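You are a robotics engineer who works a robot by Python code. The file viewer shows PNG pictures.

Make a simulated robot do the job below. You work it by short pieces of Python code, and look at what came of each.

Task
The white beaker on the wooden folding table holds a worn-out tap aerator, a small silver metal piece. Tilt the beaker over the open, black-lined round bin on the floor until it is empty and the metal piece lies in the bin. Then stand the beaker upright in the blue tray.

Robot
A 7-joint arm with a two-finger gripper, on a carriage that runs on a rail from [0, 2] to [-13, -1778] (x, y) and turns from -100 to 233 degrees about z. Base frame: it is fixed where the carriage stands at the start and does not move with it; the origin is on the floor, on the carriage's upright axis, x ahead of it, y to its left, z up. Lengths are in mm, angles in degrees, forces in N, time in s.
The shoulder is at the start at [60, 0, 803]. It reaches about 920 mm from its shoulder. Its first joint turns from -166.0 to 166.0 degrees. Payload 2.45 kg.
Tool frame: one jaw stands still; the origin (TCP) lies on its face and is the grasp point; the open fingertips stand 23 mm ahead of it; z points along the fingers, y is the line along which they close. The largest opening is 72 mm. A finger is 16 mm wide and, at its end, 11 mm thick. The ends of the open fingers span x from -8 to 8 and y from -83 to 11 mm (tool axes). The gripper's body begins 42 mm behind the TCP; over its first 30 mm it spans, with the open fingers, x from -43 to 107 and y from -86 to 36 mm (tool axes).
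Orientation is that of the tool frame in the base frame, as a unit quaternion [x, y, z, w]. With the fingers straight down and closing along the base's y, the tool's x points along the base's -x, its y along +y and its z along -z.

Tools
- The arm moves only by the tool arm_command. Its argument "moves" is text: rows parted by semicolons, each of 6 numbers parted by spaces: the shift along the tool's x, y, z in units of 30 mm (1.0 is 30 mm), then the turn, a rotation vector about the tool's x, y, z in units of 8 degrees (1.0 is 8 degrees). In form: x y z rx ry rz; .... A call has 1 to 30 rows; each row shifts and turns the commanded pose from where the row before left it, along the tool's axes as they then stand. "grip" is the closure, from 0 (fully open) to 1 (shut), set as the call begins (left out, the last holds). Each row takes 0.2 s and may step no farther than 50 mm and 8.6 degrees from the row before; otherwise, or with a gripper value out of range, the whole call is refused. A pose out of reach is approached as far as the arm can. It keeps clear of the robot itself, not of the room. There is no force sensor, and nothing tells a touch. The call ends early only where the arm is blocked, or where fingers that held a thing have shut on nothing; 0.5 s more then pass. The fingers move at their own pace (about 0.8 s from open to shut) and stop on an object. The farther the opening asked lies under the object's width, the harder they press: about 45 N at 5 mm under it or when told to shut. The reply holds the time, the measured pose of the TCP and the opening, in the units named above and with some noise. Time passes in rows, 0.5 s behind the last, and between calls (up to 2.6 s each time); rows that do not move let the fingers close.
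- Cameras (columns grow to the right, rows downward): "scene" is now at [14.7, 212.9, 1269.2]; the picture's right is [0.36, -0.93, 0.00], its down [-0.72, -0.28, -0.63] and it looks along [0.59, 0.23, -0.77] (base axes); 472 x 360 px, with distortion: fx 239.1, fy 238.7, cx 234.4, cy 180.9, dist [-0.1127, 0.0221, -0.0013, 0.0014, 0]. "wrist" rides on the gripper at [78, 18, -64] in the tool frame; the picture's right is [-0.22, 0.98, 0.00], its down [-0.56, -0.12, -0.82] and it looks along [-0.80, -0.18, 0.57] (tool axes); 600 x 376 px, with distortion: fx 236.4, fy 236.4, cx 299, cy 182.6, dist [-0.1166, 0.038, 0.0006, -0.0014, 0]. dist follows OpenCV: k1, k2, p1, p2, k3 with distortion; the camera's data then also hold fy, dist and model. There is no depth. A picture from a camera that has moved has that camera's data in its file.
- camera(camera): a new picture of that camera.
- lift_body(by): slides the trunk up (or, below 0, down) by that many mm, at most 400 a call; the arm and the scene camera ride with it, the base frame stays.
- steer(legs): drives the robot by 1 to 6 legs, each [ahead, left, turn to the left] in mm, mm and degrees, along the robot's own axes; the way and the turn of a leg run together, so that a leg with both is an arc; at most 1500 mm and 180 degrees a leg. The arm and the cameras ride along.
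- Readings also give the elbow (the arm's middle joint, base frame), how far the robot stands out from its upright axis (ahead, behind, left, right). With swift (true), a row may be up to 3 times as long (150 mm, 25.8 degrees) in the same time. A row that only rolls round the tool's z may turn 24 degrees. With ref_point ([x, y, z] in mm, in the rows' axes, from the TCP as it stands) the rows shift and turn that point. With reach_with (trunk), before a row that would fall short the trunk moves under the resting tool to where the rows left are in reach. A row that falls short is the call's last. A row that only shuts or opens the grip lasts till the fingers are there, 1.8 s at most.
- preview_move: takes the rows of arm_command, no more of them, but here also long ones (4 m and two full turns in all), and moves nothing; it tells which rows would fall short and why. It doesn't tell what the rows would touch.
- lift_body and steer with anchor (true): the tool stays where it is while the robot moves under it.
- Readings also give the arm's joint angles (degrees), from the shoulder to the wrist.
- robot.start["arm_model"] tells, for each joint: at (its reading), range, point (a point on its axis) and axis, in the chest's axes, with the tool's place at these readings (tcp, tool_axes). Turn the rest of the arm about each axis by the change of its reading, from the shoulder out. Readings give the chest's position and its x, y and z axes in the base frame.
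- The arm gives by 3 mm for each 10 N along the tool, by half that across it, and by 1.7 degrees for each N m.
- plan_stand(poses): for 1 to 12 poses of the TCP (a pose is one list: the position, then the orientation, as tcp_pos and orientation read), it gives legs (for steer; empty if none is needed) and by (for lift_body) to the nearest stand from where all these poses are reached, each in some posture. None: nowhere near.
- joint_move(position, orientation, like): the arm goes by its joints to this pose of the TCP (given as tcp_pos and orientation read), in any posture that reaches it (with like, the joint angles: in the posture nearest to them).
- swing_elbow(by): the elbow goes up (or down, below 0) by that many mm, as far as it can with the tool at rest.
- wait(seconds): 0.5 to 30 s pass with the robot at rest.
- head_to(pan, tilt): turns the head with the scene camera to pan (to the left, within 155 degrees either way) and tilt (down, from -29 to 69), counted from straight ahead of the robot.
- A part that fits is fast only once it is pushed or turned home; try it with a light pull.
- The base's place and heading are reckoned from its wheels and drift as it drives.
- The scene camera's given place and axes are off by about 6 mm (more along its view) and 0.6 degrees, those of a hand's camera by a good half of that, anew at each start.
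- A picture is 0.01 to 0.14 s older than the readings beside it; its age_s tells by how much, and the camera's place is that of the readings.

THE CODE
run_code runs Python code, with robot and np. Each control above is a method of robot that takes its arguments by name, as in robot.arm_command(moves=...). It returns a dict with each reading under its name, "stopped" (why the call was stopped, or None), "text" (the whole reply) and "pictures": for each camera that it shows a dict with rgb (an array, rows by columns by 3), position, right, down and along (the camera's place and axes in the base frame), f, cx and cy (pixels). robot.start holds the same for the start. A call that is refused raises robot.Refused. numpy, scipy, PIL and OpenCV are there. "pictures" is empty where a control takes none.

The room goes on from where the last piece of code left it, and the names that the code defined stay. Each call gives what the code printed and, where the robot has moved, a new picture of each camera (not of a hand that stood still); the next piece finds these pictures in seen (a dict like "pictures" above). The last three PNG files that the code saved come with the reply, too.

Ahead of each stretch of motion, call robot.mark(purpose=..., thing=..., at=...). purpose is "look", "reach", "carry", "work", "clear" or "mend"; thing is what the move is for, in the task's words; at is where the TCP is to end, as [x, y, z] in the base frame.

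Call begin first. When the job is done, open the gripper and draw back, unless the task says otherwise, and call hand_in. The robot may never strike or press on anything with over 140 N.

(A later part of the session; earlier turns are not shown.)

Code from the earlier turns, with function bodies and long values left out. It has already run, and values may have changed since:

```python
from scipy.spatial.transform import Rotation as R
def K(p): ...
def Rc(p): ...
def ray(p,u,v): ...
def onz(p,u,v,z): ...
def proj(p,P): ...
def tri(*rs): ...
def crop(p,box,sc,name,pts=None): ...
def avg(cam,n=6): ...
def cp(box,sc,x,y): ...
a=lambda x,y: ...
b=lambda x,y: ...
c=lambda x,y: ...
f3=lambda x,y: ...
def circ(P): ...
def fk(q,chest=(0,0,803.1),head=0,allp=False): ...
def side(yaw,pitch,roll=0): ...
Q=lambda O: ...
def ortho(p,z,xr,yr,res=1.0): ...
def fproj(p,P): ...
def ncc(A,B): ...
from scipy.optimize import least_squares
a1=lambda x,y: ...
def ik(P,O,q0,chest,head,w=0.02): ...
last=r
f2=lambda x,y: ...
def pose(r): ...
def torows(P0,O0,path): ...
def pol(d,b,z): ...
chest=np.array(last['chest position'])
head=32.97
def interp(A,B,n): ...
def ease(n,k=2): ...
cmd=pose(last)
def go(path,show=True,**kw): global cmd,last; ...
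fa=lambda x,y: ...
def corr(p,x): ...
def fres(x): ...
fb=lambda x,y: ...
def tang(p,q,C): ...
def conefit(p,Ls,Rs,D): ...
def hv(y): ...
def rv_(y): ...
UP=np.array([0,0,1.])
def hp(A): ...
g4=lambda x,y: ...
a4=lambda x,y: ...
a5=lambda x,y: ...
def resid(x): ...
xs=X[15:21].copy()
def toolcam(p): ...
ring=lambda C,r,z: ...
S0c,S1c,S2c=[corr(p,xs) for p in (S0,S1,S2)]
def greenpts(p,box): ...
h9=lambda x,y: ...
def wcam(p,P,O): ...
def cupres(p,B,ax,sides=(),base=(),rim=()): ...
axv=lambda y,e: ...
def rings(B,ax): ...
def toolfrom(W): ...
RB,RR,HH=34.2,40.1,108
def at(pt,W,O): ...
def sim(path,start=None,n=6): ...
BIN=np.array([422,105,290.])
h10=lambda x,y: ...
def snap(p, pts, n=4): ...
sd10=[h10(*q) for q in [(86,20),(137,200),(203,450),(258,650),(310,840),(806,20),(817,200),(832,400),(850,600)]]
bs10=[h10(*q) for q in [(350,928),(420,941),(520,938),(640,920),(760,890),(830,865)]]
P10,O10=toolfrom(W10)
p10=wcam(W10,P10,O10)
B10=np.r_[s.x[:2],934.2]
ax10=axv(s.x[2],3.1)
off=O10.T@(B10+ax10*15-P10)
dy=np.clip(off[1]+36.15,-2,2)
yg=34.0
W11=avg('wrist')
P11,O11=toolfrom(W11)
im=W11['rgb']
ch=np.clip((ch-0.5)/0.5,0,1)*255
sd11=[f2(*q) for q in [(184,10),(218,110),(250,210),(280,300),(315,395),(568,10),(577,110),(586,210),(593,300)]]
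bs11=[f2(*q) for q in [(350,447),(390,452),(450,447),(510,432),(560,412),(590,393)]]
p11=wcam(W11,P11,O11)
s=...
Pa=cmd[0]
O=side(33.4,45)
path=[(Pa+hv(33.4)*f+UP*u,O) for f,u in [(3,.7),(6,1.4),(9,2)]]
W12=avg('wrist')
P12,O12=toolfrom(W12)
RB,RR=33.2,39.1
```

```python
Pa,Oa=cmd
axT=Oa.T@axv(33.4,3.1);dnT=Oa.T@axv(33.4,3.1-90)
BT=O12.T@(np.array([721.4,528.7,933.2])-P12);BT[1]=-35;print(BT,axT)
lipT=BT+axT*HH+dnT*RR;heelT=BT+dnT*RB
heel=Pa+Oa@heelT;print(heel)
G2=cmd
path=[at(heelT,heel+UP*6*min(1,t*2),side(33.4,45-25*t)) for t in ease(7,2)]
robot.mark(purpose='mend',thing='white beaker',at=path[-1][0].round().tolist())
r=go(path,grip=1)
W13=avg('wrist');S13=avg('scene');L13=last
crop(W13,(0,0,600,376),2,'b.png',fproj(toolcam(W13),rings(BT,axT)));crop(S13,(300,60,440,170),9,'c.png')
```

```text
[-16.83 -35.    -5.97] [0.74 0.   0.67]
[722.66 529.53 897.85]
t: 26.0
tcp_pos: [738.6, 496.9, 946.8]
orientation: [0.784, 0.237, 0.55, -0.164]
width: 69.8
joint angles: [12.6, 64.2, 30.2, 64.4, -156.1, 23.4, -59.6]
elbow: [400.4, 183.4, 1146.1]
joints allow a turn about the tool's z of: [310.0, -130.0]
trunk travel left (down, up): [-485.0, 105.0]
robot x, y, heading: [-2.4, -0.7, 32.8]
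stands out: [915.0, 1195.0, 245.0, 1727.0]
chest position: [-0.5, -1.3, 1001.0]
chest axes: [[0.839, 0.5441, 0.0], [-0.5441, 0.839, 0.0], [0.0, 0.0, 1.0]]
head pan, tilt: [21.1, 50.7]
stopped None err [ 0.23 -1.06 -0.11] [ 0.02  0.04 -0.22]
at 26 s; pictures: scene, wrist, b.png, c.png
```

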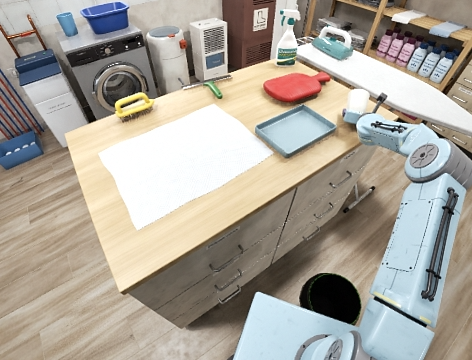

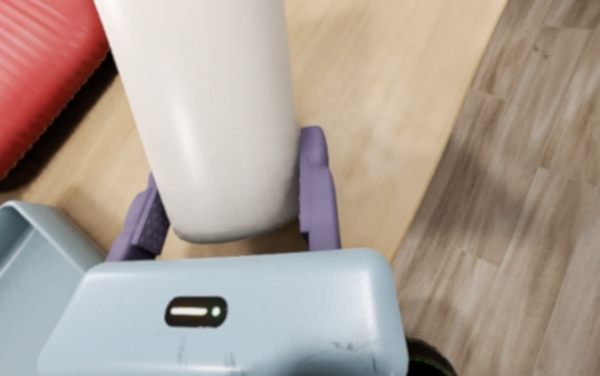

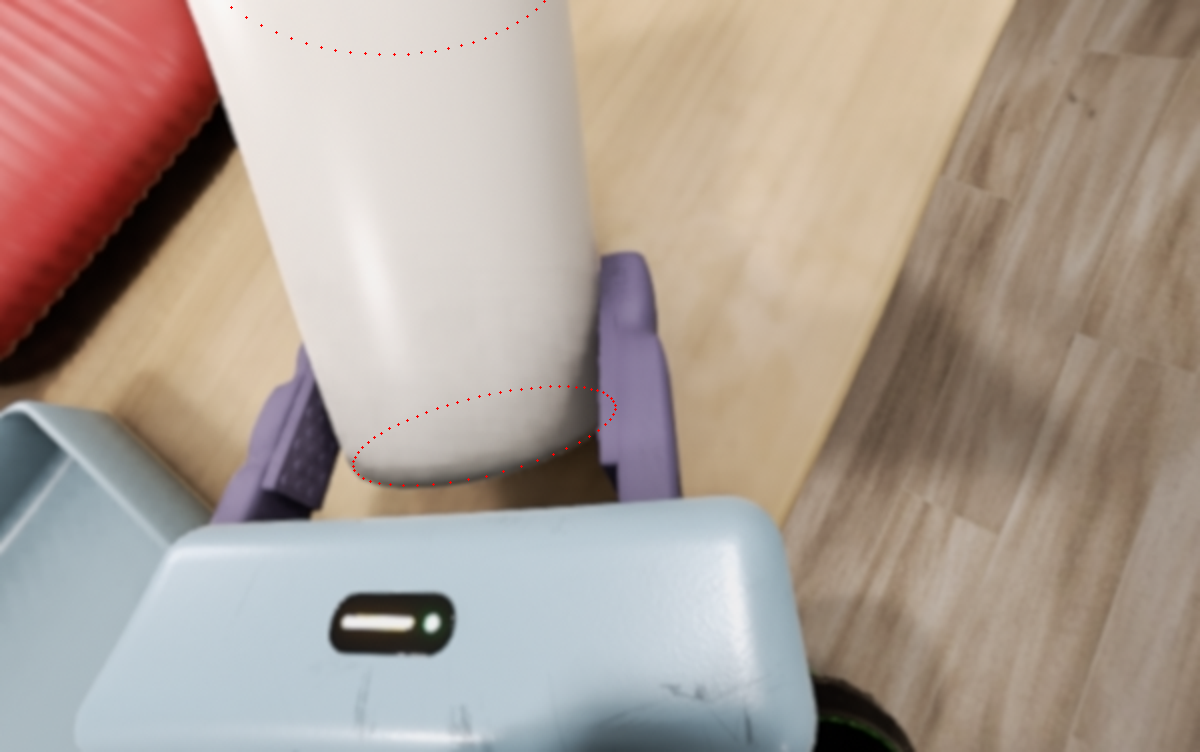

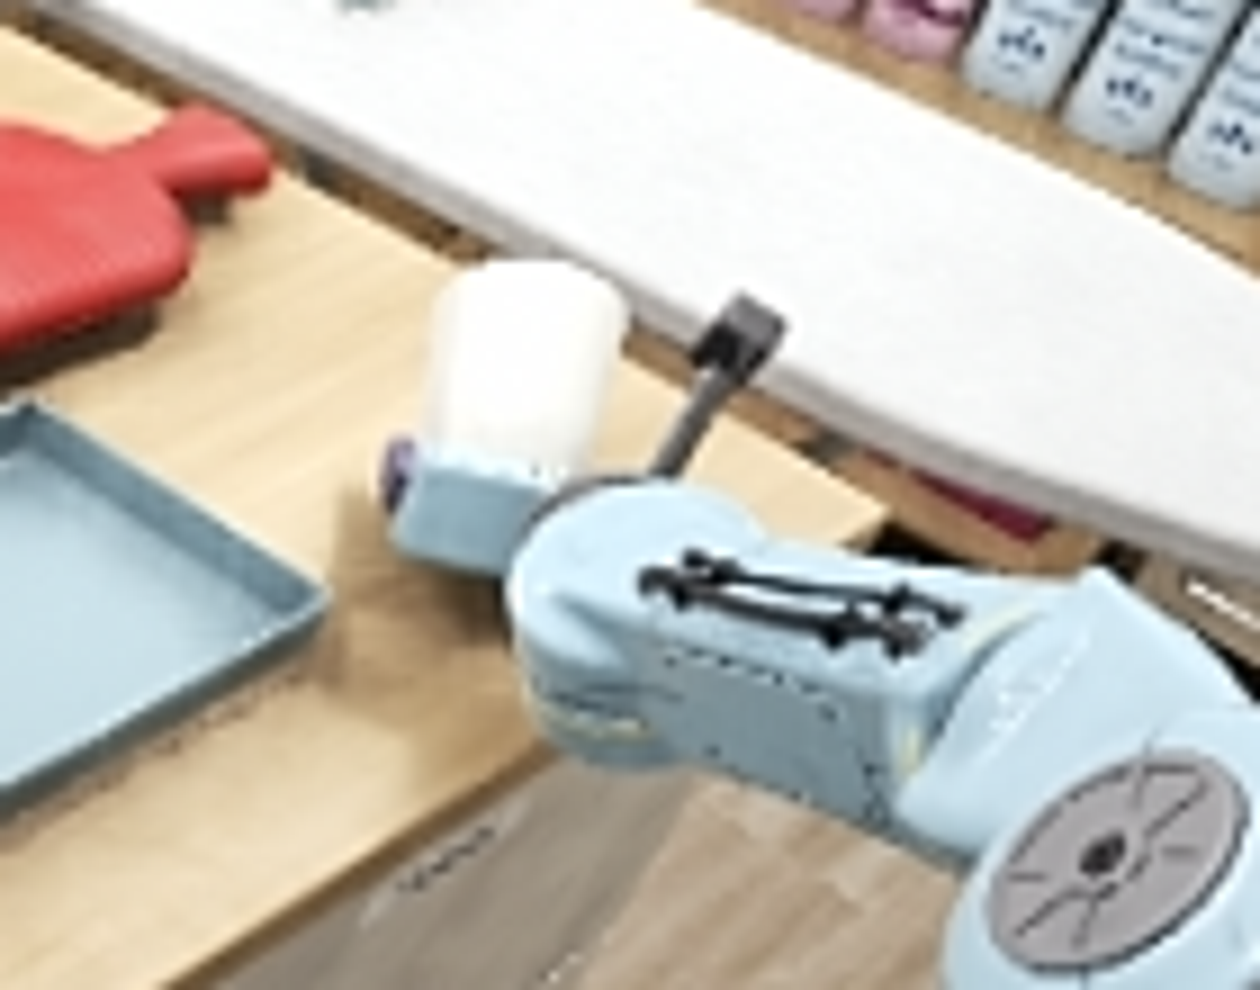

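```python
for yb,pm in ((95,25),(70,25),(50,25)):
    path=[at(heelT,heel+UP*70-hv(35)*60,side(33,10)),at(lipT,[700,330,1050],side(30,10)),at(lipT,[600,150,780],side((30+yb)/2,15)),at(lipT,BIN+[20,0,190],side(yb,pm)),at(lipT,BIN+[0,-10,40],side(yb,45)),at(lipT,BIN+[0,-10,20],side(yb,70)),at(lipT,BIN+[0,-10,15],side(yb,100)),
      at(lipT,[520,110,600],side(50,60)),at(lipT,[660,200,1000],side(25,45)),at(heelT,[420,610,1000],side(0,45)),at(heelT,[420,610,903],side(0,45))]
    Pl,Ol=path[-1];Xl=Pl+Ol@(BT+axT*15)
    path+=[at(np.array([0,-36,10]),Xl,side(0,110)),at(np.array([0,-36,10]),[480,615,980],side(10,60)),at(np.array([0,-36,10]),[560,620,916],side(15,23))]
    print(yb,robot.preview_move(moves=torows(*cmd,path))['text']);sim(path,n=10)
```

```text
95 would fall short: row 1, 2, 3, 4, 5 (row 1: joint 5 at its end (1 is at the shoulder); short by 52.0 mm and 6.0 degrees; another posture of the arm reaches the last pose; with reach_with the robot looks for a place from which the rows are in reach)
0 [ 683.  459. 1010.] [  30.   63.   61.   85. -164.   46.  -84.] err 16.0 dq 15 elbow [ 420.   82. 1168.] wrist [ 537.  367. 1060.]
1 [ 631.  250. 1030.] [  67.   86.  100.  116. -164.   62. -127.] err 22.9 dq 5 elbow [ 407. -163. 1035.] wrist [ 488.  149. 1081.]
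2 [584.  44. 768.] [  89.   86.   55.  105. -123.  -27. -146.] err 14.7 dq 20 elbow [ 304. -288. 1005.] wrist [ 503. -112.  816.]
3 [486.   6. 486.] [  73.  107.   28.   66. -142.  -67. -133.] err 0.0 dq 6 elbow [ 350. -200.  850.] wrist [ 500. -158.  563.]
4 [465.   5. 371.] [  66.  114.   20.   58. -147.  -47. -140.] err 0.0 dq 2 elbow [ 355. -151.  801.] wrist [ 476. -123.  499.]
5 [463.  31. 387.] [  54.  103.   14.   79. -149.   -9. -144.] err 0.0 dq 5 elbow [416. -95. 873.] wrist [468. -31. 557.]
6 [459.  78. 405.] [  16.   98.   -7.   87. -129.    4. -131.] err 0.0 dq 5 elbow [432. 142. 908.] wrist [456. 109. 584.]
7 [495.  26. 664.] [  78.   76.   41.  121. -154.   21. -120.] err 0.0 dq 8 elbow [ 352. -233. 1073.] wrist [437. -43. 821.]
8 [ 590.  129. 1041.] [  74.   33.   63.  116.  -90.   18. -124.] err 0.0 dq 14 elbow [ 249.  -95. 1335.] wrist [ 473.   74. 1169.]
9 [ 434.  575. 1041.] [  -8.   48.   46.   77. -108.   89. -102.] err 0.0 dq 15 elbow [ 276.  261. 1253.] wrist [ 306.  575. 1169.]
10 [434. 575. 944.] [  -8.   55.   44.   82. -114.   85.  -90.] err 0.0 dq 1 elbow [ 298.  280. 1211.] wrist [ 306.  575. 1072.]
11 [437. 574. 946.] [  -2.   71.   61.   40.  -76.  115. -149.] err 0.0 dq 7 elbow [ 354.  282. 1113.] wrist [ 499.  574. 1117.]
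12 [481. 579. 989.] [   1.   58.   56.   69. -101.   83. -120.] err 0.0 dq 4 elbow [ 335.  247. 1202.] wrist [ 392.  563. 1146.]
13 [560. 583. 920.] [  -1.   63.   40.   79. -146.   72.  -81.] err 0.0 dq 5 elbow [ 348.  264. 1158.] wrist [399. 540. 991.]
70 would fall short: row 1, 2, 3, 4, 5, 6 (row 1: joint 5 at its end (1 is at the shoulder); short by 52.0 mm and 6.0 degrees; another posture of the arm reaches the last pose; with reach_with the robot looks for a place from which the rows are in reach)
0 [ 683.  459. 1010.] [  30.   63.   61.   85. -164.   46.  -84.] err 16.0 dq 15 elbow [ 420.   82. 1168.] wrist [ 537.  367. 1060.]
1 [ 631.  250. 1030.] [  67.   86.  100.  116. -164.   62. -127.] err 22.9 dq 5 elbow [ 407. -163. 1035.] wrist [ 488.  149. 1081.]
2 [561.  50. 768.] [ 102.  107.   72.  117. -130.    9. -167.] err 17.9 dq 14 elbow [ 224. -314.  874.] wrist [449. -85. 816.]
3 [440.  -3. 486.] [  92.  109.   31.   88. -136.  -37. -155.] err 0.0 dq 7 elbow [ 260. -278.  840.] wrist [ 384. -158.  563.]
4 [423.  -5. 371.] [  84.  116.   27.   77. -138.  -20. -160.] err 0.0 dq 2 elbow [ 283. -230.  794.] wrist [ 379. -126.  499.]
5 [432.  19. 387.] [  73.  109.   29.   89. -141.   17. -164.] err 0.0 dq 4 elbow [ 348. -194.  838.] wrist [410. -39. 557.]
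6 [448.  64. 405.] [  46.  102.   25.   87. -114.   41. -172.] err 0.0 dq 4 elbow [434. -39. 882.] wrist [459.  94. 584.]
7 [495.  26. 664.] [  85.   83.   50.  121. -138.   31. -147.] err 0.0 dq 5 elbow [ 323. -270. 1026.] wrist [437. -43. 821.]
8 [ 590.  129. 1041.] [  82.   53.   88.  116. -109.   48. -133.] err 0.0 dq 4 elbow [ 294. -188. 1244.] wrist [ 473.   74. 1169.]
9 [ 434.  575. 1041.] [  -2.   54.   59.   77. -122.  100. -106.] err 0.0 dq 10 elbow [ 308.  254. 1228.] wrist [ 306.  575. 1169.]
10 [434. 575. 944.] [  -2.   61.   57.   82. -128.   97.  -95.] err 0.0 dq 1 elbow [ 331.  268. 1180.] wrist [ 306.  575. 1072.]
11 [437. 574. 946.] [  -0.   75.   73.   40.  -89.  120. -148.] err 0.0 dq 7 elbow [ 362.  279. 1097.] wrist [ 499.  574. 1117.]
12 [481. 579. 989.] [   4.   63.   68.   69. -115.   93. -122.] err 0.0 dq 3 elbow [ 358.  239. 1172.] wrist [ 392.  563. 1146.]
13 [560. 583. 920.] [   5.   69.   54.   79. -156.   81.  -91.] err 0.0 dq 5 elbow [ 377.  243. 1126.] wrist [399. 540. 991.]
50 would fall short: row 1, 2, 3, 4, 5, 6, 7 (row 1: joint 5 at its end (1 is at the shoulder); short by 52.0 mm and 6.0 degrees; another posture of the arm reaches the last pose; with reach_with the robot looks for a place from which the rows are in reach)
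0 [ 683.  459. 1010.] [  30.   63.   61.   85. -164.   46.  -84.] err 16.0 dq 15 elbow [ 420.   82. 1168.] wrist [ 537.  367. 1060.]
1 [ 631.  250. 1030.] [  67.   86.  100.  116. -164.   62. -127.] err 22.9 dq 5 elbow [ 407. -163. 1035.] wrist [ 488.  149. 1081.]
2 [545.  58. 768.] [ 106.  117.   76.  125. -161.   28. -152.] err 20.5 dq 11 elbow [ 192. -297.  807.] wrist [410. -55. 816.]
3 [403.   4. 486.] [ 113.  118.   37.  100. -138.  -14. -172.] err 7.9 dq 23 elbow [ 135. -302.  784.] wrist [ 304. -129.  565.]
4 [388.   1. 371.] [  95.  118.   30.   86. -127.   -9. -172.] err 27.8 dq 3 elbow [ 229. -261.  782.] wrist [ 333. -121.  506.]
5 [405.  21. 387.] [  85.  116.   36.   96. -160.   35. -150.] err 26.9 dq 34 elbow [ 283. -233.  797.] wrist [365. -27. 557.]
6 [436.  57. 405.] [  57.  108.   36.   87. -122.   55. -166.] err 0.0 dq 4 elbow [ 404. -102.  849.] wrist [456.  81. 584.]
7 [495.  26. 664.] [  88.   87.   55.  121. -135.   36. -156.] err 0.0 dq 6 elbow [ 308. -284. 1000.] wrist [437. -43. 821.]
8 [ 590.  129. 1041.] [  82.   59.   93.  116. -114.   57. -137.] err 0.0 dq 4 elbow [ 309. -204. 1211.] wrist [ 473.   74. 1169.]
9 [ 434.  575. 1041.] [  -1.   56.   64.   77. -127.  104. -108.] err 0.0 dq 10 elbow [ 318.  252. 1217.] wrist [ 306.  575. 1169.]
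10 [434. 575. 944.] [  -1.   63.   62.   82. -133.  101.  -98.] err 0.0 dq 1 elbow [ 342.  265. 1168.] wrist [ 306.  575. 1072.]
11 [437. 574. 946.] [   0.   76.   77.   40.  -94.  122. -148.] err 0.0 dq 7 elbow [ 364.  278. 1091.] wrist [ 499.  574. 1117.]
12 [481. 579. 989.] [   5.   65.   73.   69. -120.   96. -124.] err 0.0 dq 3 elbow [ 365.  238. 1161.] wrist [ 392.  563. 1146.]
13 [560. 583. 920.] [   6.   71.   58.   79. -160.   84.  -94.] err 0.0 dq 5 elbow [ 386.  237. 1113.] wrist [399. 540. 991.]
at 26 s; pictures: scene, wrist
```

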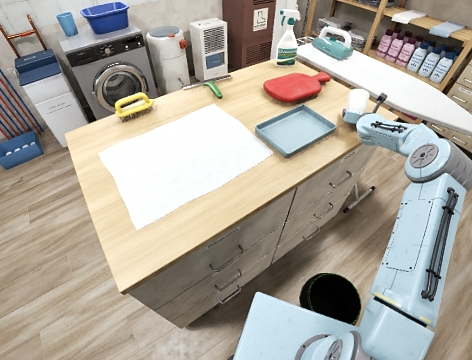

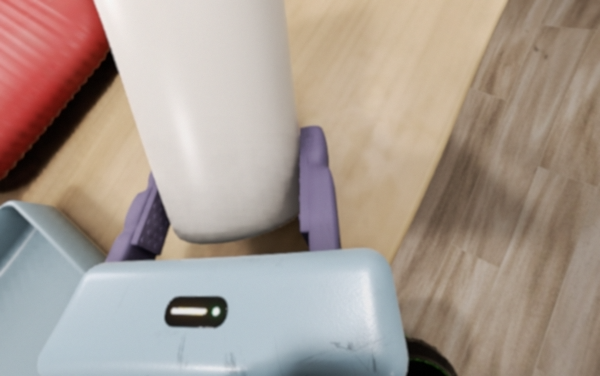

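```python
from scipy.interpolate import PchipInterpolator as PC
WR=np.array([0,0,-181.6])
def spline(keys,pt,maxd=38,maxa=6,k=2):
    # keys: x y z yaw pitch of the tool point pt
    keys=np.array(keys,float);d=np.r_[0,np.cumsum(np.linalg.norm(np.diff(keys,axis=0)*[1,1,1,4,4],axis=1))]
    f=PC(d,keys);u=np.linspace(0,d[-1],400);ps=[at(pt,v[:3],side(v[3],v[4])) for v in f(u)]
    cost=[max(np.linalg.norm(b_[0]-a_[0])/maxd,np.degrees(R.from_matrix(a_[1].T@b_[1]).magnitude())/maxa) for a_,b_ in zip(ps,ps[1:])]
    cs=np.r_[0,np.cumsum(cost)];n=int(np.ceil(cs[-1]))+k
    return [at(pt,v[:3],side(v[3],v[4])) for v in f(np.interp(ease(n,k)*cs[-1],cs,u))]
w0=cmd[0]+cmd[1]@WR;print(w0)
Pe,Oe=at(lipT,BIN+[10,10,150],side(95,28));we=Pe+Oe@WR;print(we)
keys=[np.r_[w0,33.4,20],[600,380,1050,43,20],[620,270,1055,55,18],[620,60,980,72,18],[560,-100,760,87,22],np.r_[we,95,28]]
path=spline(keys,WR);print(len(path))
print(robot.preview_move(moves=torows(*cmd,path))['text']);sim(path,n=1)
print(np.array([np.r_[P+O@lipT,P+O@heelT] for P,O in path]).round())
```

```text
[ 595.9   404.02 1009.02]
[ 489.7  -142.98  536.92]
27
every row is in reach
0 [736. 500. 957.] [  13.   63.   32.   65. -157.   22.  -59.] err 0.0 dq 2 elbow [ 400.  178. 1154.] wrist [ 596.  401. 1019.]
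1 [730. 501. 977.] [  16.   62.   34.   66. -159.   18.  -59.] err 0.0 dq 4 elbow [ 401.  165. 1164.] wrist [ 598.  393. 1039.]
2 [723. 490. 990.] [  22.   62.   43.   69. -164.   13.  -60.] err 0.0 dq 8 elbow [ 410.  131. 1167.] wrist [ 602.  369. 1051.]
3 [723. 455. 996.] [  32.   65.   55.   73. -164.   10.  -71.] err 0.0 dq 13 elbow [ 427.   73. 1153.] wrist [ 613.  323. 1054.]
4 [721. 418. 999.] [  39.   67.   62.   77. -164.    6.  -77.] err 0.0 dq 8 elbow [ 433.   25. 1144.] wrist [ 620.  278. 1055.]
5 [711. 382. 996.] [  46.   68.   66.   81. -164.    2.  -80.] err 0.0 dq 7 elbow [ 432.  -17. 1138.] wrist [ 620.  236. 1052.]
6 [703. 347. 987.] [  51.   70.   69.   85. -164.   -2.  -83.] err 0.0 dq 6 elbow [ 429.  -55. 1128.] wrist [ 620.  196. 1043.]
7 [695. 313. 974.] [  56.   72.   71.   87. -164.   -7.  -85.] err 0.0 dq 5 elbow [ 423.  -89. 1115.] wrist [ 620.  158. 1030.]
8 [687. 280. 958.] [  61.   74.   71.   89. -164.  -12.  -86.] err 0.0 dq 5 elbow [ 416. -118. 1101.] wrist [ 620.  121. 1014.]
9 [680. 249. 940.] [  65.   76.   72.   90. -164.  -17.  -88.] err 0.0 dq 5 elbow [ 408. -145. 1087.] wrist [620.  87. 996.]
10 [672. 219. 920.] [  68.   78.   71.   91. -164.  -23.  -89.] err 0.0 dq 6 elbow [ 400. -167. 1071.] wrist [620.  54. 976.]
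11 [661. 192. 896.] [  71.   81.   70.   91. -164.  -27.  -91.] err 0.0 dq 5 elbow [ 391. -186. 1056.] wrist [617.  25. 953.]
12 [649. 168. 870.] [  73.   83.   69.   92. -164.  -31.  -93.] err 0.0 dq 4 elbow [ 382. -203. 1041.] wrist [611.   0. 928.]
13 [637. 147. 843.] [  76.   84.   67.   92. -164.  -35.  -95.] err 0.0 dq 3 elbow [ 373. -216. 1026.] wrist [604. -22. 902.]
14 [623. 127. 814.] [  77.   86.   65.   92. -164.  -38.  -97.] err 0.0 dq 3 elbow [ 365. -228. 1012.] wrist [596. -42. 875.]
15 [609. 109. 784.] [  79.   88.   62.   92. -164.  -40. -100.] err 0.0 dq 3 elbow [ 357. -236.  997.] wrist [587. -60. 847.]
16 [595.  93. 754.] [  80.   90.   60.   91. -164.  -43. -102.] err 0.0 dq 3 elbow [ 351. -243.  983.] wrist [578. -76. 818.]
17 [581.  79. 722.] [  81.   92.   57.   90. -164.  -45. -105.] err 0.0 dq 3 elbow [ 346. -247.  967.] wrist [568. -90. 788.]
18 [568.  67. 690.] [  81.   94.   54.   88. -164.  -48. -108.] err 0.0 dq 3 elbow [ 342. -249.  950.] wrist [ 559. -101.  758.]
19 [554.  57. 656.] [  82.   96.   51.   86. -164.  -50. -110.] err 0.0 dq 3 elbow [ 338. -249.  933.] wrist [ 550. -110.  727.]
20 [541.  47. 623.] [  82.   99.   49.   84. -164.  -52. -113.] err 0.0 dq 3 elbow [ 335. -247.  915.] wrist [ 540. -119.  695.]
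21 [528.  38. 589.] [  81.  101.   46.   81. -164.  -54. -115.] err 0.0 dq 3 elbow [ 332. -243.  896.] wrist [ 531. -127.  664.]
22 [515.  31. 555.] [  81.  104.   44.   77. -164.  -55. -118.] err 0.0 dq 3 elbow [ 329. -238.  875.] wrist [ 521. -134.  633.]
23 [501.  24. 521.] [  81.  107.   41.   73. -164.  -57. -120.] err 0.0 dq 4 elbow [ 325. -230.  854.] wrist [ 511. -139.  601.]
24 [489.  20. 487.] [  80.  111.   40.   69. -164.  -59. -122.] err 0.0 dq 5 elbow [ 321. -220.  831.] wrist [ 500. -142.  569.]
25 [480.  17. 463.] [  79.  113.   39.   65. -164.  -60. -123.] err 0.0 dq 3 elbow [ 318. -212.  814.] wrist [ 493. -143.  548.]
26 [476.  17. 452.] [  79.  115.   38.   63. -164.  -61. -124.] err 0.0 dq 2 elbow [ 316. -207.  806.] wrist [ 490. -143.  537.]
[[ 799.  588.  960.  719.  531.  914.]
 [ 787.  592.  979.  711.  530.  934.]
 [ 770.  587.  992.  701.  517.  947.]
 [ 761.  556. 1000.  699.  481.  953.]
 [ 752.  522. 1005.  696.  443.  956.]
 [ 736.  488. 1002.  685.  406.  953.]
 [ 721.  454.  993.  675.  369.  944.]
 [ 708.  421.  980.  666.  334.  931.]
 [ 695.  388.  964.  657.  299.  915.]
 [ 682.  357.  946.  649.  266.  897.]
 [ 669.  327.  926.  640.  235.  877.]
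 [ 654.  300.  902.  629.  206.  853.]
 [ 638.  275.  875.  617.  181.  827.]
 [ 622.  254.  847.  603.  158.  800.]
 [ 605.  234.  817.  589.  137.  771.]
 [ 588.  215.  787.  575.  118.  741.]
 [ 571.  199.  755.  561.  100.  711.]
 [ 554.  184.  722.  547.   85.  679.]
 [ 538.  171.  688.  533.   72.  646.]
 [ 522.  160.  654.  519.   60.  613.]
 [ 506.  150.  619.  506.   49.  580.]
 [ 491.  140.  584.  493.   39.  546.]
 [ 476.  131.  549.  480.   30.  512.]
 [ 461.  124.  513.  467.   22.  478.]
 [ 446.  119.  477.  454.   16.  443.]
 [ 437.  116.  452.  445.   13.  420.]
 [ 432.  115.  440.  441.   12.  408.]]
at 26 s; pictures: scene, wrist
```

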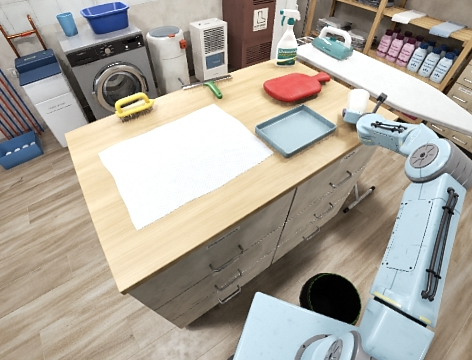

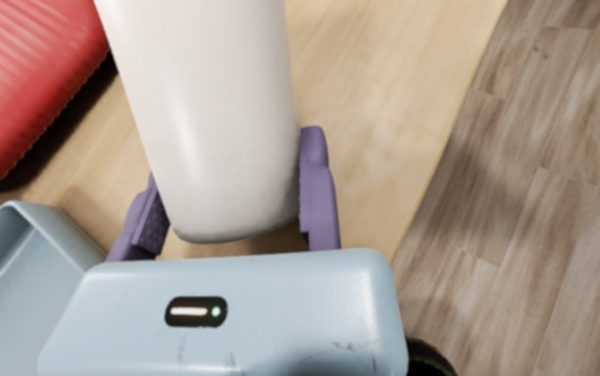

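```python
def simq(path,q=None):
    q=np.array(last['joint angles']) if q is None else q;out=[]
    for P,O in path:
        q,e=ik(P,O,q,chest,head);out.append(np.r_[q,e])
    return np.array(out)
for keys in ([np.r_[w0,33.4,20],[600,385,1045,55,22],[620,270,1060,72,20],[620,60,980,82,20],[560,-100,760,90,22],np.r_[we,95,28]],
             [np.r_[w0,33.4,20],[600,395,1045,52,25],[610,300,1070,75,22],[610,80,990,88,20],[560,-90,760,93,22],np.r_[we,95,28]]):
    path=spline(keys,WR);print(len(path))
    print(robot.preview_move(moves=torows(*cmd,path[:30]))['text']);o=simq(path)
    print(np.c_[o,np.array([np.r_[P+O@lipT,P+O@heelT] for P,O in path])].round()[::2])
print(onz(S1c,*f3(1322,600),0),onz(S0c,*f3(1372,555),0),tri(ray(S1c,*f3(1322,600)),ray(S0c,*f3(1372,555))))
```

```text
30
every row is in reach
[[  13.   64.   31.   65. -157.   22.  -59.    0.  798.  590.  952.  718.  533.  907.]
 [  16.   64.   38.   65. -161.   13.  -59.    0.  764.  615.  964.  694.  545.  921.]
 [  22.   65.   48.   67. -164.    3.  -64.    0.  720.  626.  978.  666.  543.  936.]
 [  35.   67.   61.   73. -164.   -8.  -73.    0.  685.  579.  996.  648.  488.  951.]
 [  46.   69.   68.   81. -164.  -16.  -77.    0.  660.  506.  997.  633.  412.  951.]
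 [  56.   71.   70.   87. -164.  -22.  -81.    0.  643.  436.  975.  622.  340.  929.]
 [  63.   75.   71.   90. -164.  -28.  -84.    0.  630.  369.  942.  614.  272.  896.]
 [  70.   79.   69.   91. -164.  -36.  -88.    0.  615.  308.  899.  604.  211.  854.]
 [  75.   83.   66.   92. -164.  -41.  -93.    0.  592.  258.  846.  585.  160.  801.]
 [  78.   87.   61.   92. -164.  -45.  -98.    0.  566.  217.  787.  562.  118.  743.]
 [  81.   91.   56.   90. -164.  -49. -104.    0.  539.  183.  724.  537.   84.  681.]
 [  81.   96.   51.   86. -164.  -52. -110.    0.  511.  159.  656.  513.   60.  615.]
 [  81.  101.   46.   81. -164.  -55. -115.    0.  484.  139.  586.  489.   38.  547.]
 [  80.  107.   41.   73. -164.  -58. -120.    0.  458.  124.  514.  465.   22.  478.]
 [  79.  113.   39.   65. -164.  -60. -123.    0.  436.  116.  452.  445.   13.  420.]]
31
every row is in reach
[[  13.   64.   31.   64. -156.   21.  -60.    0.  798.  589.  950.  718.  533.  906.]
 [  14.   63.   33.   64. -155.   10.  -60.    0.  765.  613.  955.  693.  543.  915.]
 [  19.   63.   41.   65. -158.   -0.  -62.    0.  722.  630.  968.  665.  546.  931.]
 [  28.   65.   54.   70. -161.   -9.  -68.    0.  678.  610.  989.  640.  517.  949.]
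 [  41.   66.   65.   79. -163.  -18.  -74.    0.  635.  549. 1001.  614.  452.  958.]
 [  51.   69.   70.   87. -163.  -24.  -79.    0.  611.  477.  986.  598.  379.  942.]
 [  60.   73.   71.   91. -164.  -30.  -82.    0.  595.  408.  960.  588.  311.  914.]
 [  67.   77.   71.   93. -164.  -37.  -86.    0.  583.  344.  924.  580.  246.  878.]
 [  72.   80.   68.   94. -164.  -42.  -90.    0.  568.  290.  874.  568.  191.  829.]
 [  76.   84.   63.   94. -164.  -46.  -96.    0.  550.  245.  817.  552.  146.  772.]
 [  79.   89.   58.   93. -164.  -49. -102.    0.  530.  207.  755.  534.  108.  711.]
 [  80.   93.   53.   89. -164.  -52. -108.    0.  510.  178.  689.  515.   78.  646.]
 [  80.   98.   48.   84. -164.  -55. -113.    0.  489.  154.  620.  496.   54.  579.]
 [  80.  104.   43.   77. -164.  -57. -118.    0.  467.  134.  549.  474.   33.  512.]
 [  80.  111.   40.   69. -164.  -59. -122.    0.  444.  120.  477.  452.   17.  443.]
 [  79.  115.   38.   63. -164.  -61. -124.    0.  432.  115.  440.  441.   12.  408.]]
[1549.39 -979.09    0.  ] [1545.98 -977.78    0.  ] (array([1567.04, -993.37,  -17.22]), [0.5304199483076684, 0.530419948307211])
at 26 s; pictures: scene, wrist
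```

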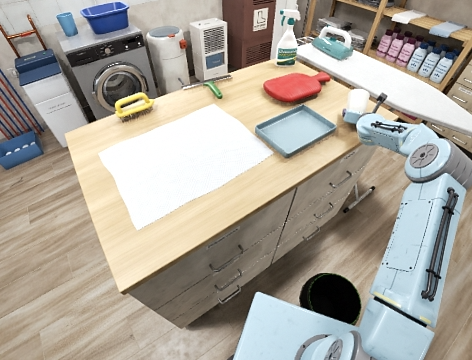

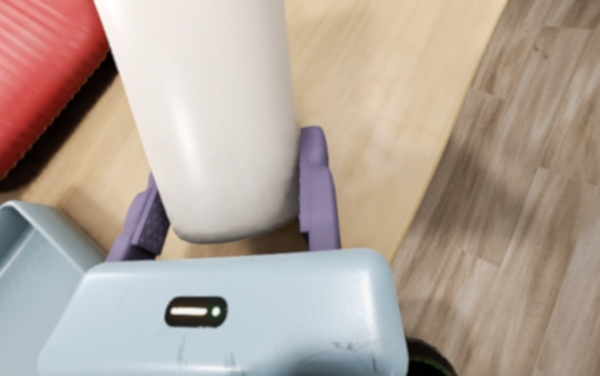

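```python
keys=[np.r_[w0,33.4,20],[598,392,1045,45,20],[606,345,1065,60,20]]
path=spline(keys,WR,maxd=25,maxa=5);print(len(path))
print(robot.preview_move(moves=torows(*cmd,path))['text'])
robot.mark(purpose='carry',thing='white beaker',at=Pe.round().tolist())
r=go(path,grip=1)
W14=avg('wrist');S14=avg('scene');L14=last
crop(W14,(0,0,600,376),2,'b.png',fproj(toolcam(W14),rings(BT,axT)));crop(S14,(300,60,440,170),9,'c.png',fproj(corr(S14,xs),np.array([[811,588,900],[775,575,900]])))
```

```text
8
every row is in reach
t: 28.0
tcp_pos: [690.8, 491.4, 1003.3]
orientation: [0.709, 0.41, 0.496, -0.289]
width: 69.8
joint angles: [29.5, 65.1, 56.2, 71.2, -155.3, 0.1, -77.8]
elbow: [423.7, 90.0, 1155.3]
joints allow a turn about the tool's z of: [360.0, -100.0]
trunk travel left (down, up): [-485.0, 105.0]
robot x, y, heading: [-2.4, -0.7, 32.8]
stands out: [874.0, 1195.0, 245.0, 1727.0]
chest position: [-0.5, -1.3, 1001.4]
chest axes: [[0.839, 0.5442, 0.0], [-0.5442, 0.839, 0.0], [0.0, 0.0, 1.0]]
head pan, tilt: [21.1, 50.7]
stopped None err [-0.52 -1.39  0.41] [0.25 0.05 0.1 ]
at 28 s; pictures: scene, wrist, b.png, c.png
```

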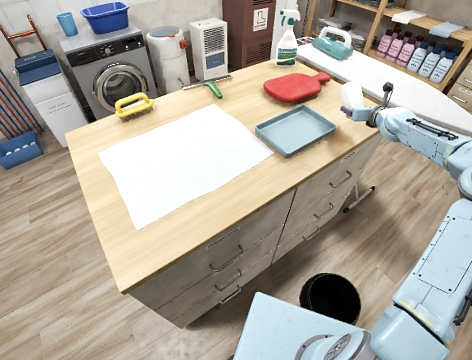

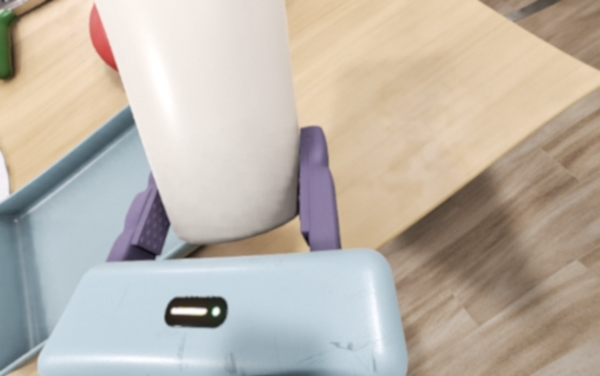

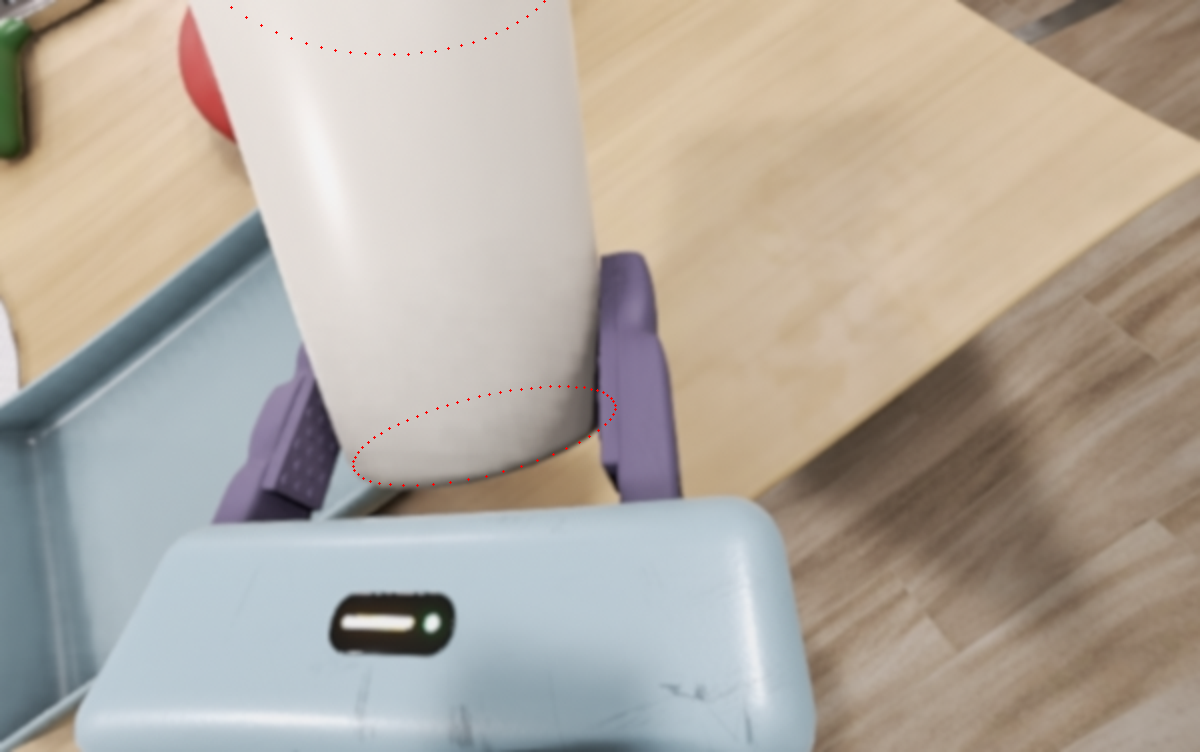

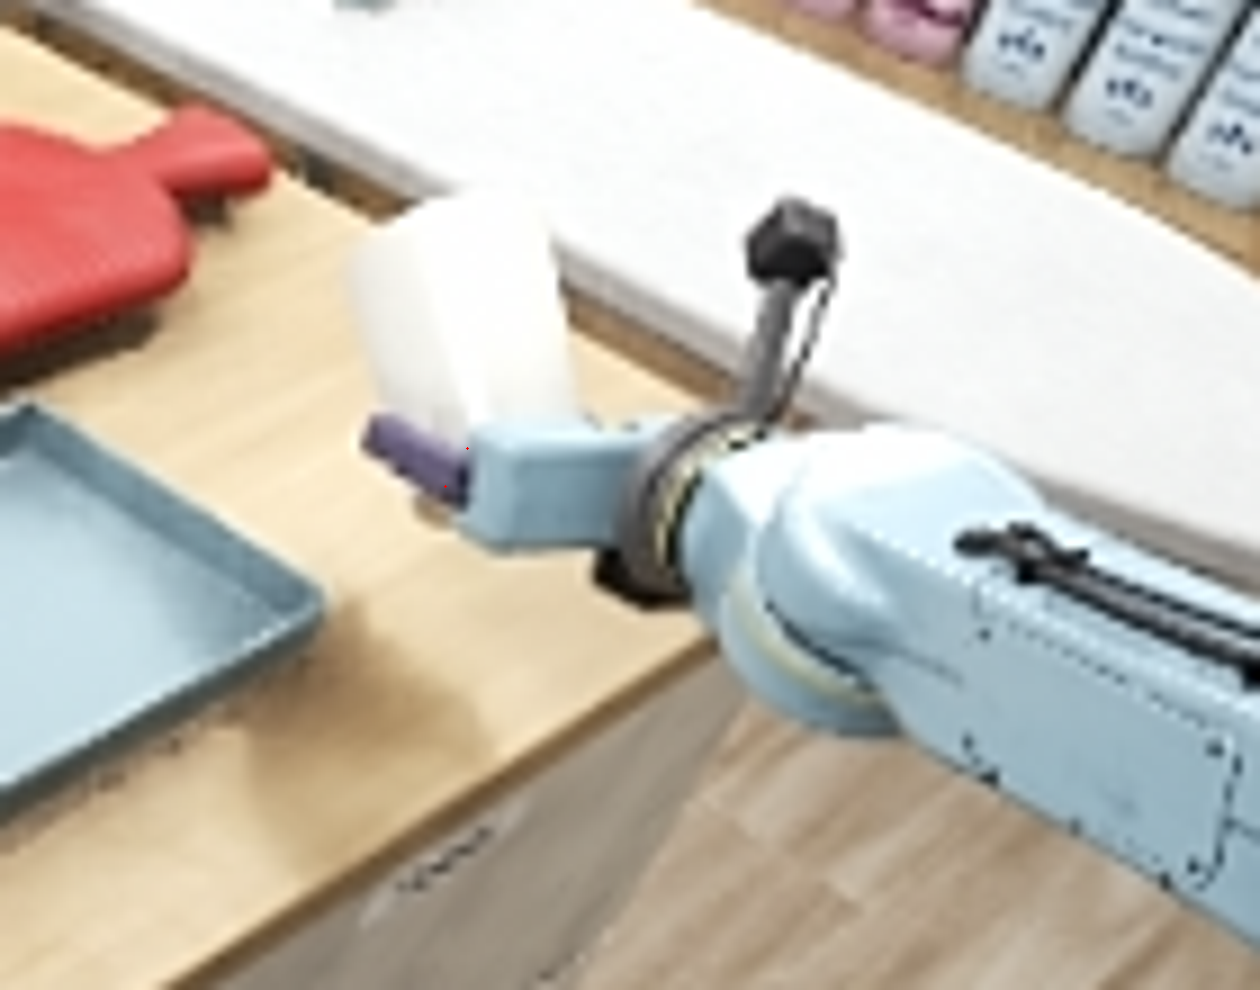

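```python
keys=[[606,345,1065,60,20],[618,220,1055,70,19],[618,60,980,80,19],[560,-100,760,90,22],np.r_[we,95,28]]
path=spline(keys,WR);print(len(path))
pv=robot.preview_move(moves=torows(*cmd,path))['text'];print(pv)
print(np.array([np.r_[P+O@lipT,P+O@heelT] for P,O in path]).round()[:10])
if pv.startswith('every'):
    robot.mark(purpose='carry',thing='white beaker',at=Pe.round().tolist())
    r=go(path,grip=1)
    W15=avg('wrist');S15=avg('scene');L15=last
    crop(W15,(0,0,600,376),2,'b.png',fproj(wcam(W15,*toolfrom(W15)),ring(BIN,121,290)));crop(S15,(270,200,472,360),6,'c.png',fproj(corr(S15,xs),ring(BIN,121,290)))
```

```text
25
every row is in reach
[[ 709.  587. 1006.  662.  501.  960.]
 [ 702.  563. 1006.  658.  476.  960.]
 [ 691.  528. 1005.  653.  438.  958.]
 [ 680.  492. 1001.  646.  401.  953.]
 [ 668.  457.  992.  638.  364.  945.]
 [ 657.  423.  979.  631.  330.  932.]
 [ 647.  391.  962.  625.  296.  915.]
 [ 638.  360.  943.  619.  265.  895.]
 [ 629.  330.  921.  613.  235.  874.]
 [ 619.  303.  897.  605.  207.  850.]]
t: 33.4
tcp_pos: [475.7, 15.7, 452.2]
orientation: [0.58, 0.632, 0.348, -0.378]
width: 69.8
joint angles: [69.4, 109.2, 22.5, 63.3, -135.8, -64.4, -138.0]
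elbow: [356.4, -177.2, 833.2]
joints allow a turn about the tool's z of: [320.0, -40.0]
trunk travel left (down, up): [-485.0, 105.0]
robot x, y, heading: [-2.4, -0.7, 32.8]
stands out: [433.0, 1195.0, 245.0, 1727.0]
chest position: [-0.5, -1.3, 1001.0]
chest axes: [[0.839, 0.5441, 0.0], [-0.5441, 0.839, 0.0], [0.0, 0.0, 1.0]]
head pan, tilt: [21.1, 50.7]
stopped None err [-0.03 -1.06  0.54] [-0.16 -0.16 -0.01]
at 33 s; pictures: scene, wrist, b.png, c.png
```

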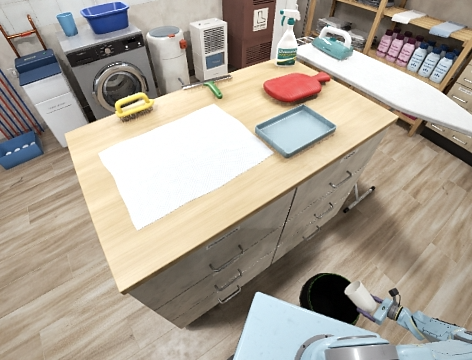

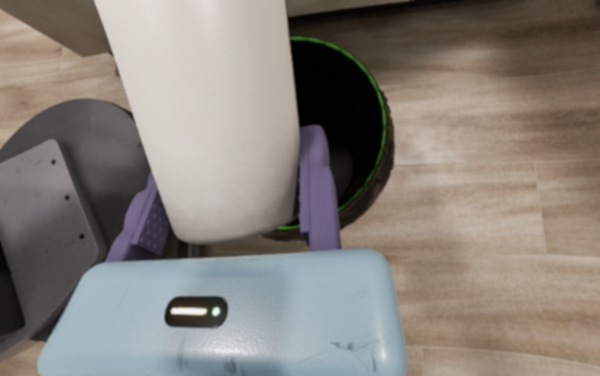

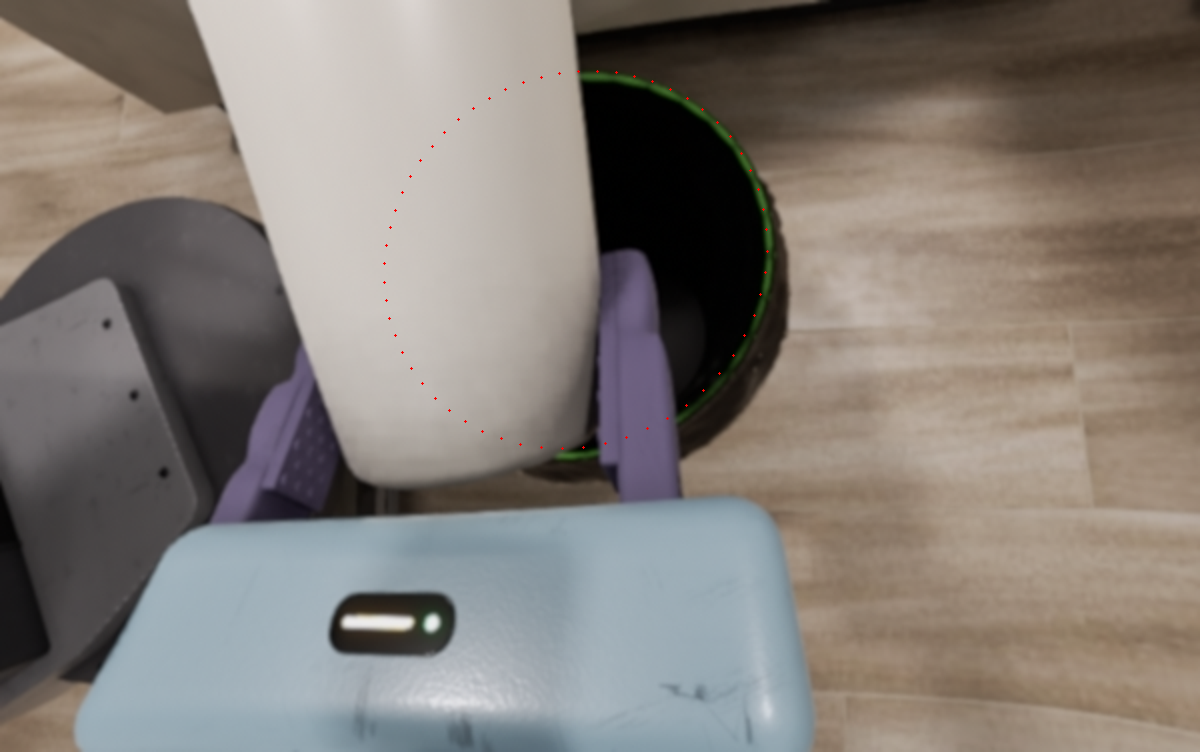

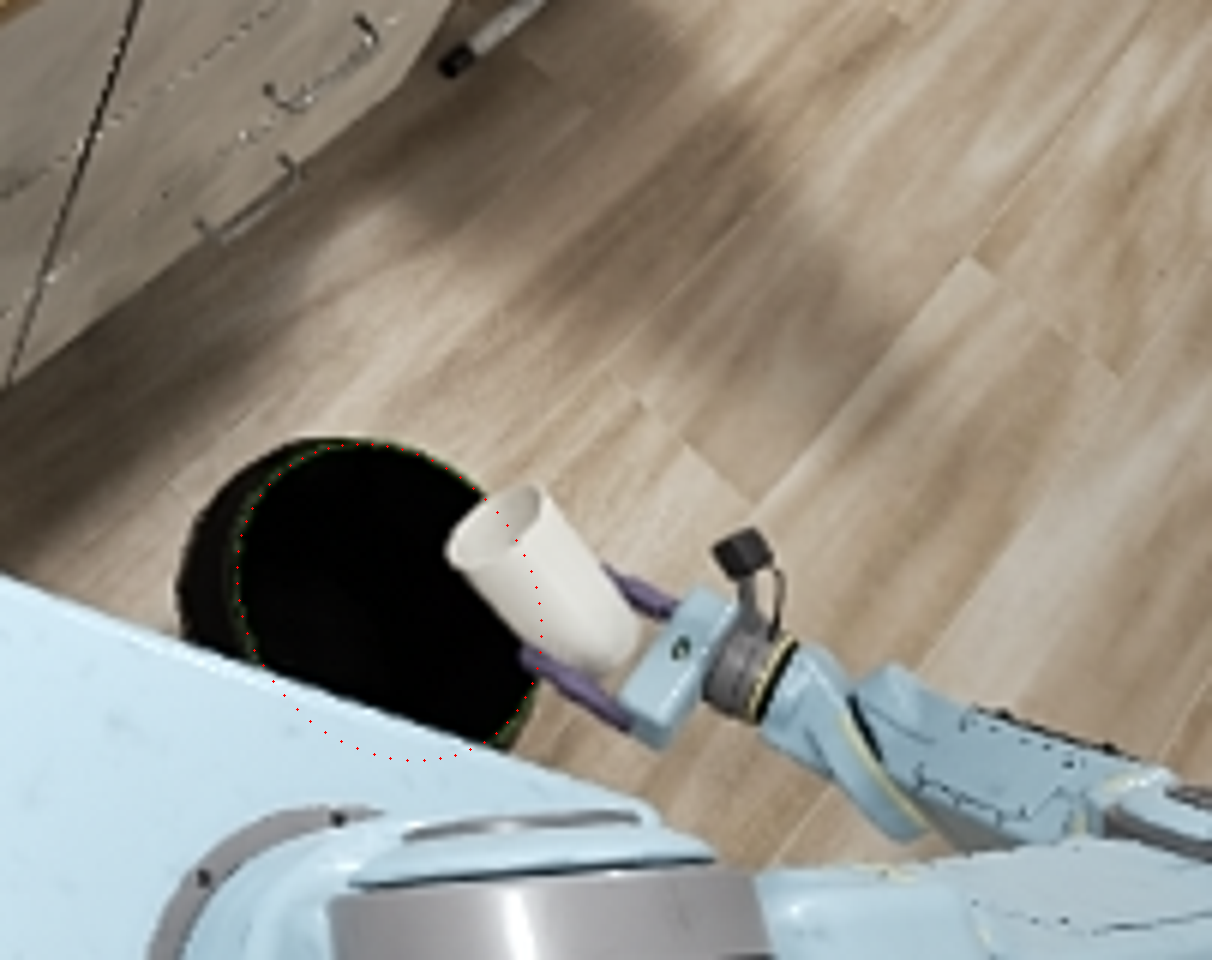

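```python
l0=cmd[0]+cmd[1]@lipT
keys=[np.r_[l0,95,28],[426,80,345,95,46],[425,70,315,95,72],[425,72,305,95,108]]
path=spline(keys,lipT,maxd=30,maxa=5.5);path+= [path[-1]]*2;print(len(path))
pv=robot.preview_move(moves=torows(*cmd,path))['text'];print(pv)
print(np.c_[simq(path),np.array([np.r_[P+O@lipT,P+O@heelT] for P,O in path])].round())
if pv.startswith('every'):
    robot.mark(purpose='work',thing='white beaker',at=path[-1][0].round().tolist())
    r=go(path,grip=1)
    W16=avg('wrist');S16=avg('scene');L16=last
    crop(255*(W16['rgb']/255)**.6,(0,0,600,376),2,'b.png');crop(255*(S16['rgb']/255)**.6,(270,200,472,360),6,'c.png')
```

```text
19
every row is in reach
[[  69.  110.   22.   62. -136.  -64. -138.    0.  431.  111.  429.  440.    7.  399.]
 [  68.  112.   21.   59. -137.  -63. -138.    0.  430.  102.  406.  439.   -3.  381.]
 [  67.  112.   19.   58. -138.  -58. -140.    0.  428.   91.  374.  437.  -16.  360.]
 [  66.  112.   17.   59. -139.  -52. -142.    0.  426.   83.  354.  436.  -25.  349.]
 [  64.  110.   15.   63. -140.  -44. -145.    0.  426.   78.  341.  435.  -29.  347.]
 [  62.  108.   14.   68. -140.  -35. -147.    0.  425.   75.  332.  435.  -31.  348.]
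 [  60.  105.   13.   72. -141.  -27. -149.    0.  425.   73.  325.  434.  -32.  351.]
 [  58.  104.   13.   76. -141.  -19. -150.    0.  425.   71.  320.  434.  -31.  356.]
 [  55.  102.   12.   79. -141.  -12. -151.    0.  425.   70.  316.  434.  -28.  362.]
 [  51.  100.   11.   82. -141.   -5. -151.    0.  425.   70.  313.  433.  -23.  368.]
 [  46.   99.    9.   84. -140.    1. -150.    0.  425.   70.  311.  433.  -17.  374.]
 [  41.   98.    7.   86. -138.    5. -148.    0.  425.   70.  309.  432.  -11.  380.]
 [  34.   98.    3.   87. -134.    8. -146.    0.  425.   70.  307.  431.   -4.  386.]
 [  26.   97.   -1.   87. -128.    8. -144.    0.  425.   71.  306.  431.    5.  392.]
 [  16.   98.   -9.   86. -120.    5. -140.    0.  425.   71.  305.  430.   13.  397.]
 [  15.   98.   -7.   86.  -95.   10. -167.    0.  425.   72.  305.  430.   20.  400.]
 [  15.   99.   -6.   85.  -91.   13. -172.    0.  425.   72.  305.  429.   23.  401.]
 [  15.   99.   -6.   85.  -90.   13. -172.    0.  425.   72.  305.  429.   23.  401.]
 [  15.   99.   -6.   85.  -90.   13. -172.    0.  425.   72.  305.  429.   23.  401.]]
t: 37.3
tcp_pos: [462.2, 66.8, 407.3]
orientation: [0.667, 0.728, -0.106, 0.117]
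width: 69.8
joint angles: [1.9, 101.7, -21.5, 84.9, -107.5, -6.3, -130.8]
elbow: [389.0, 220.9, 885.3]
joints allow a turn about the tool's z of: [310.0, -90.0]
trunk travel left (down, up): [-485.0, 105.0]
robot x, y, heading: [-2.4, -0.7, 32.8]
stands out: [529.0, 1195.0, 245.0, 1727.0]
chest position: [-0.5, 0.2, 1003.2]
chest axes: [[0.839, 0.5441, 0.0], [-0.5441, 0.839, 0.0], [0.0, 0.0, 1.0]]
head pan, tilt: [21.1, 50.7]
stopped None err [ 1.8  -2.1   0.14] [-0.1  -0.17  0.01]
at 37 s; pictures: scene, wrist, b.png, c.png
```

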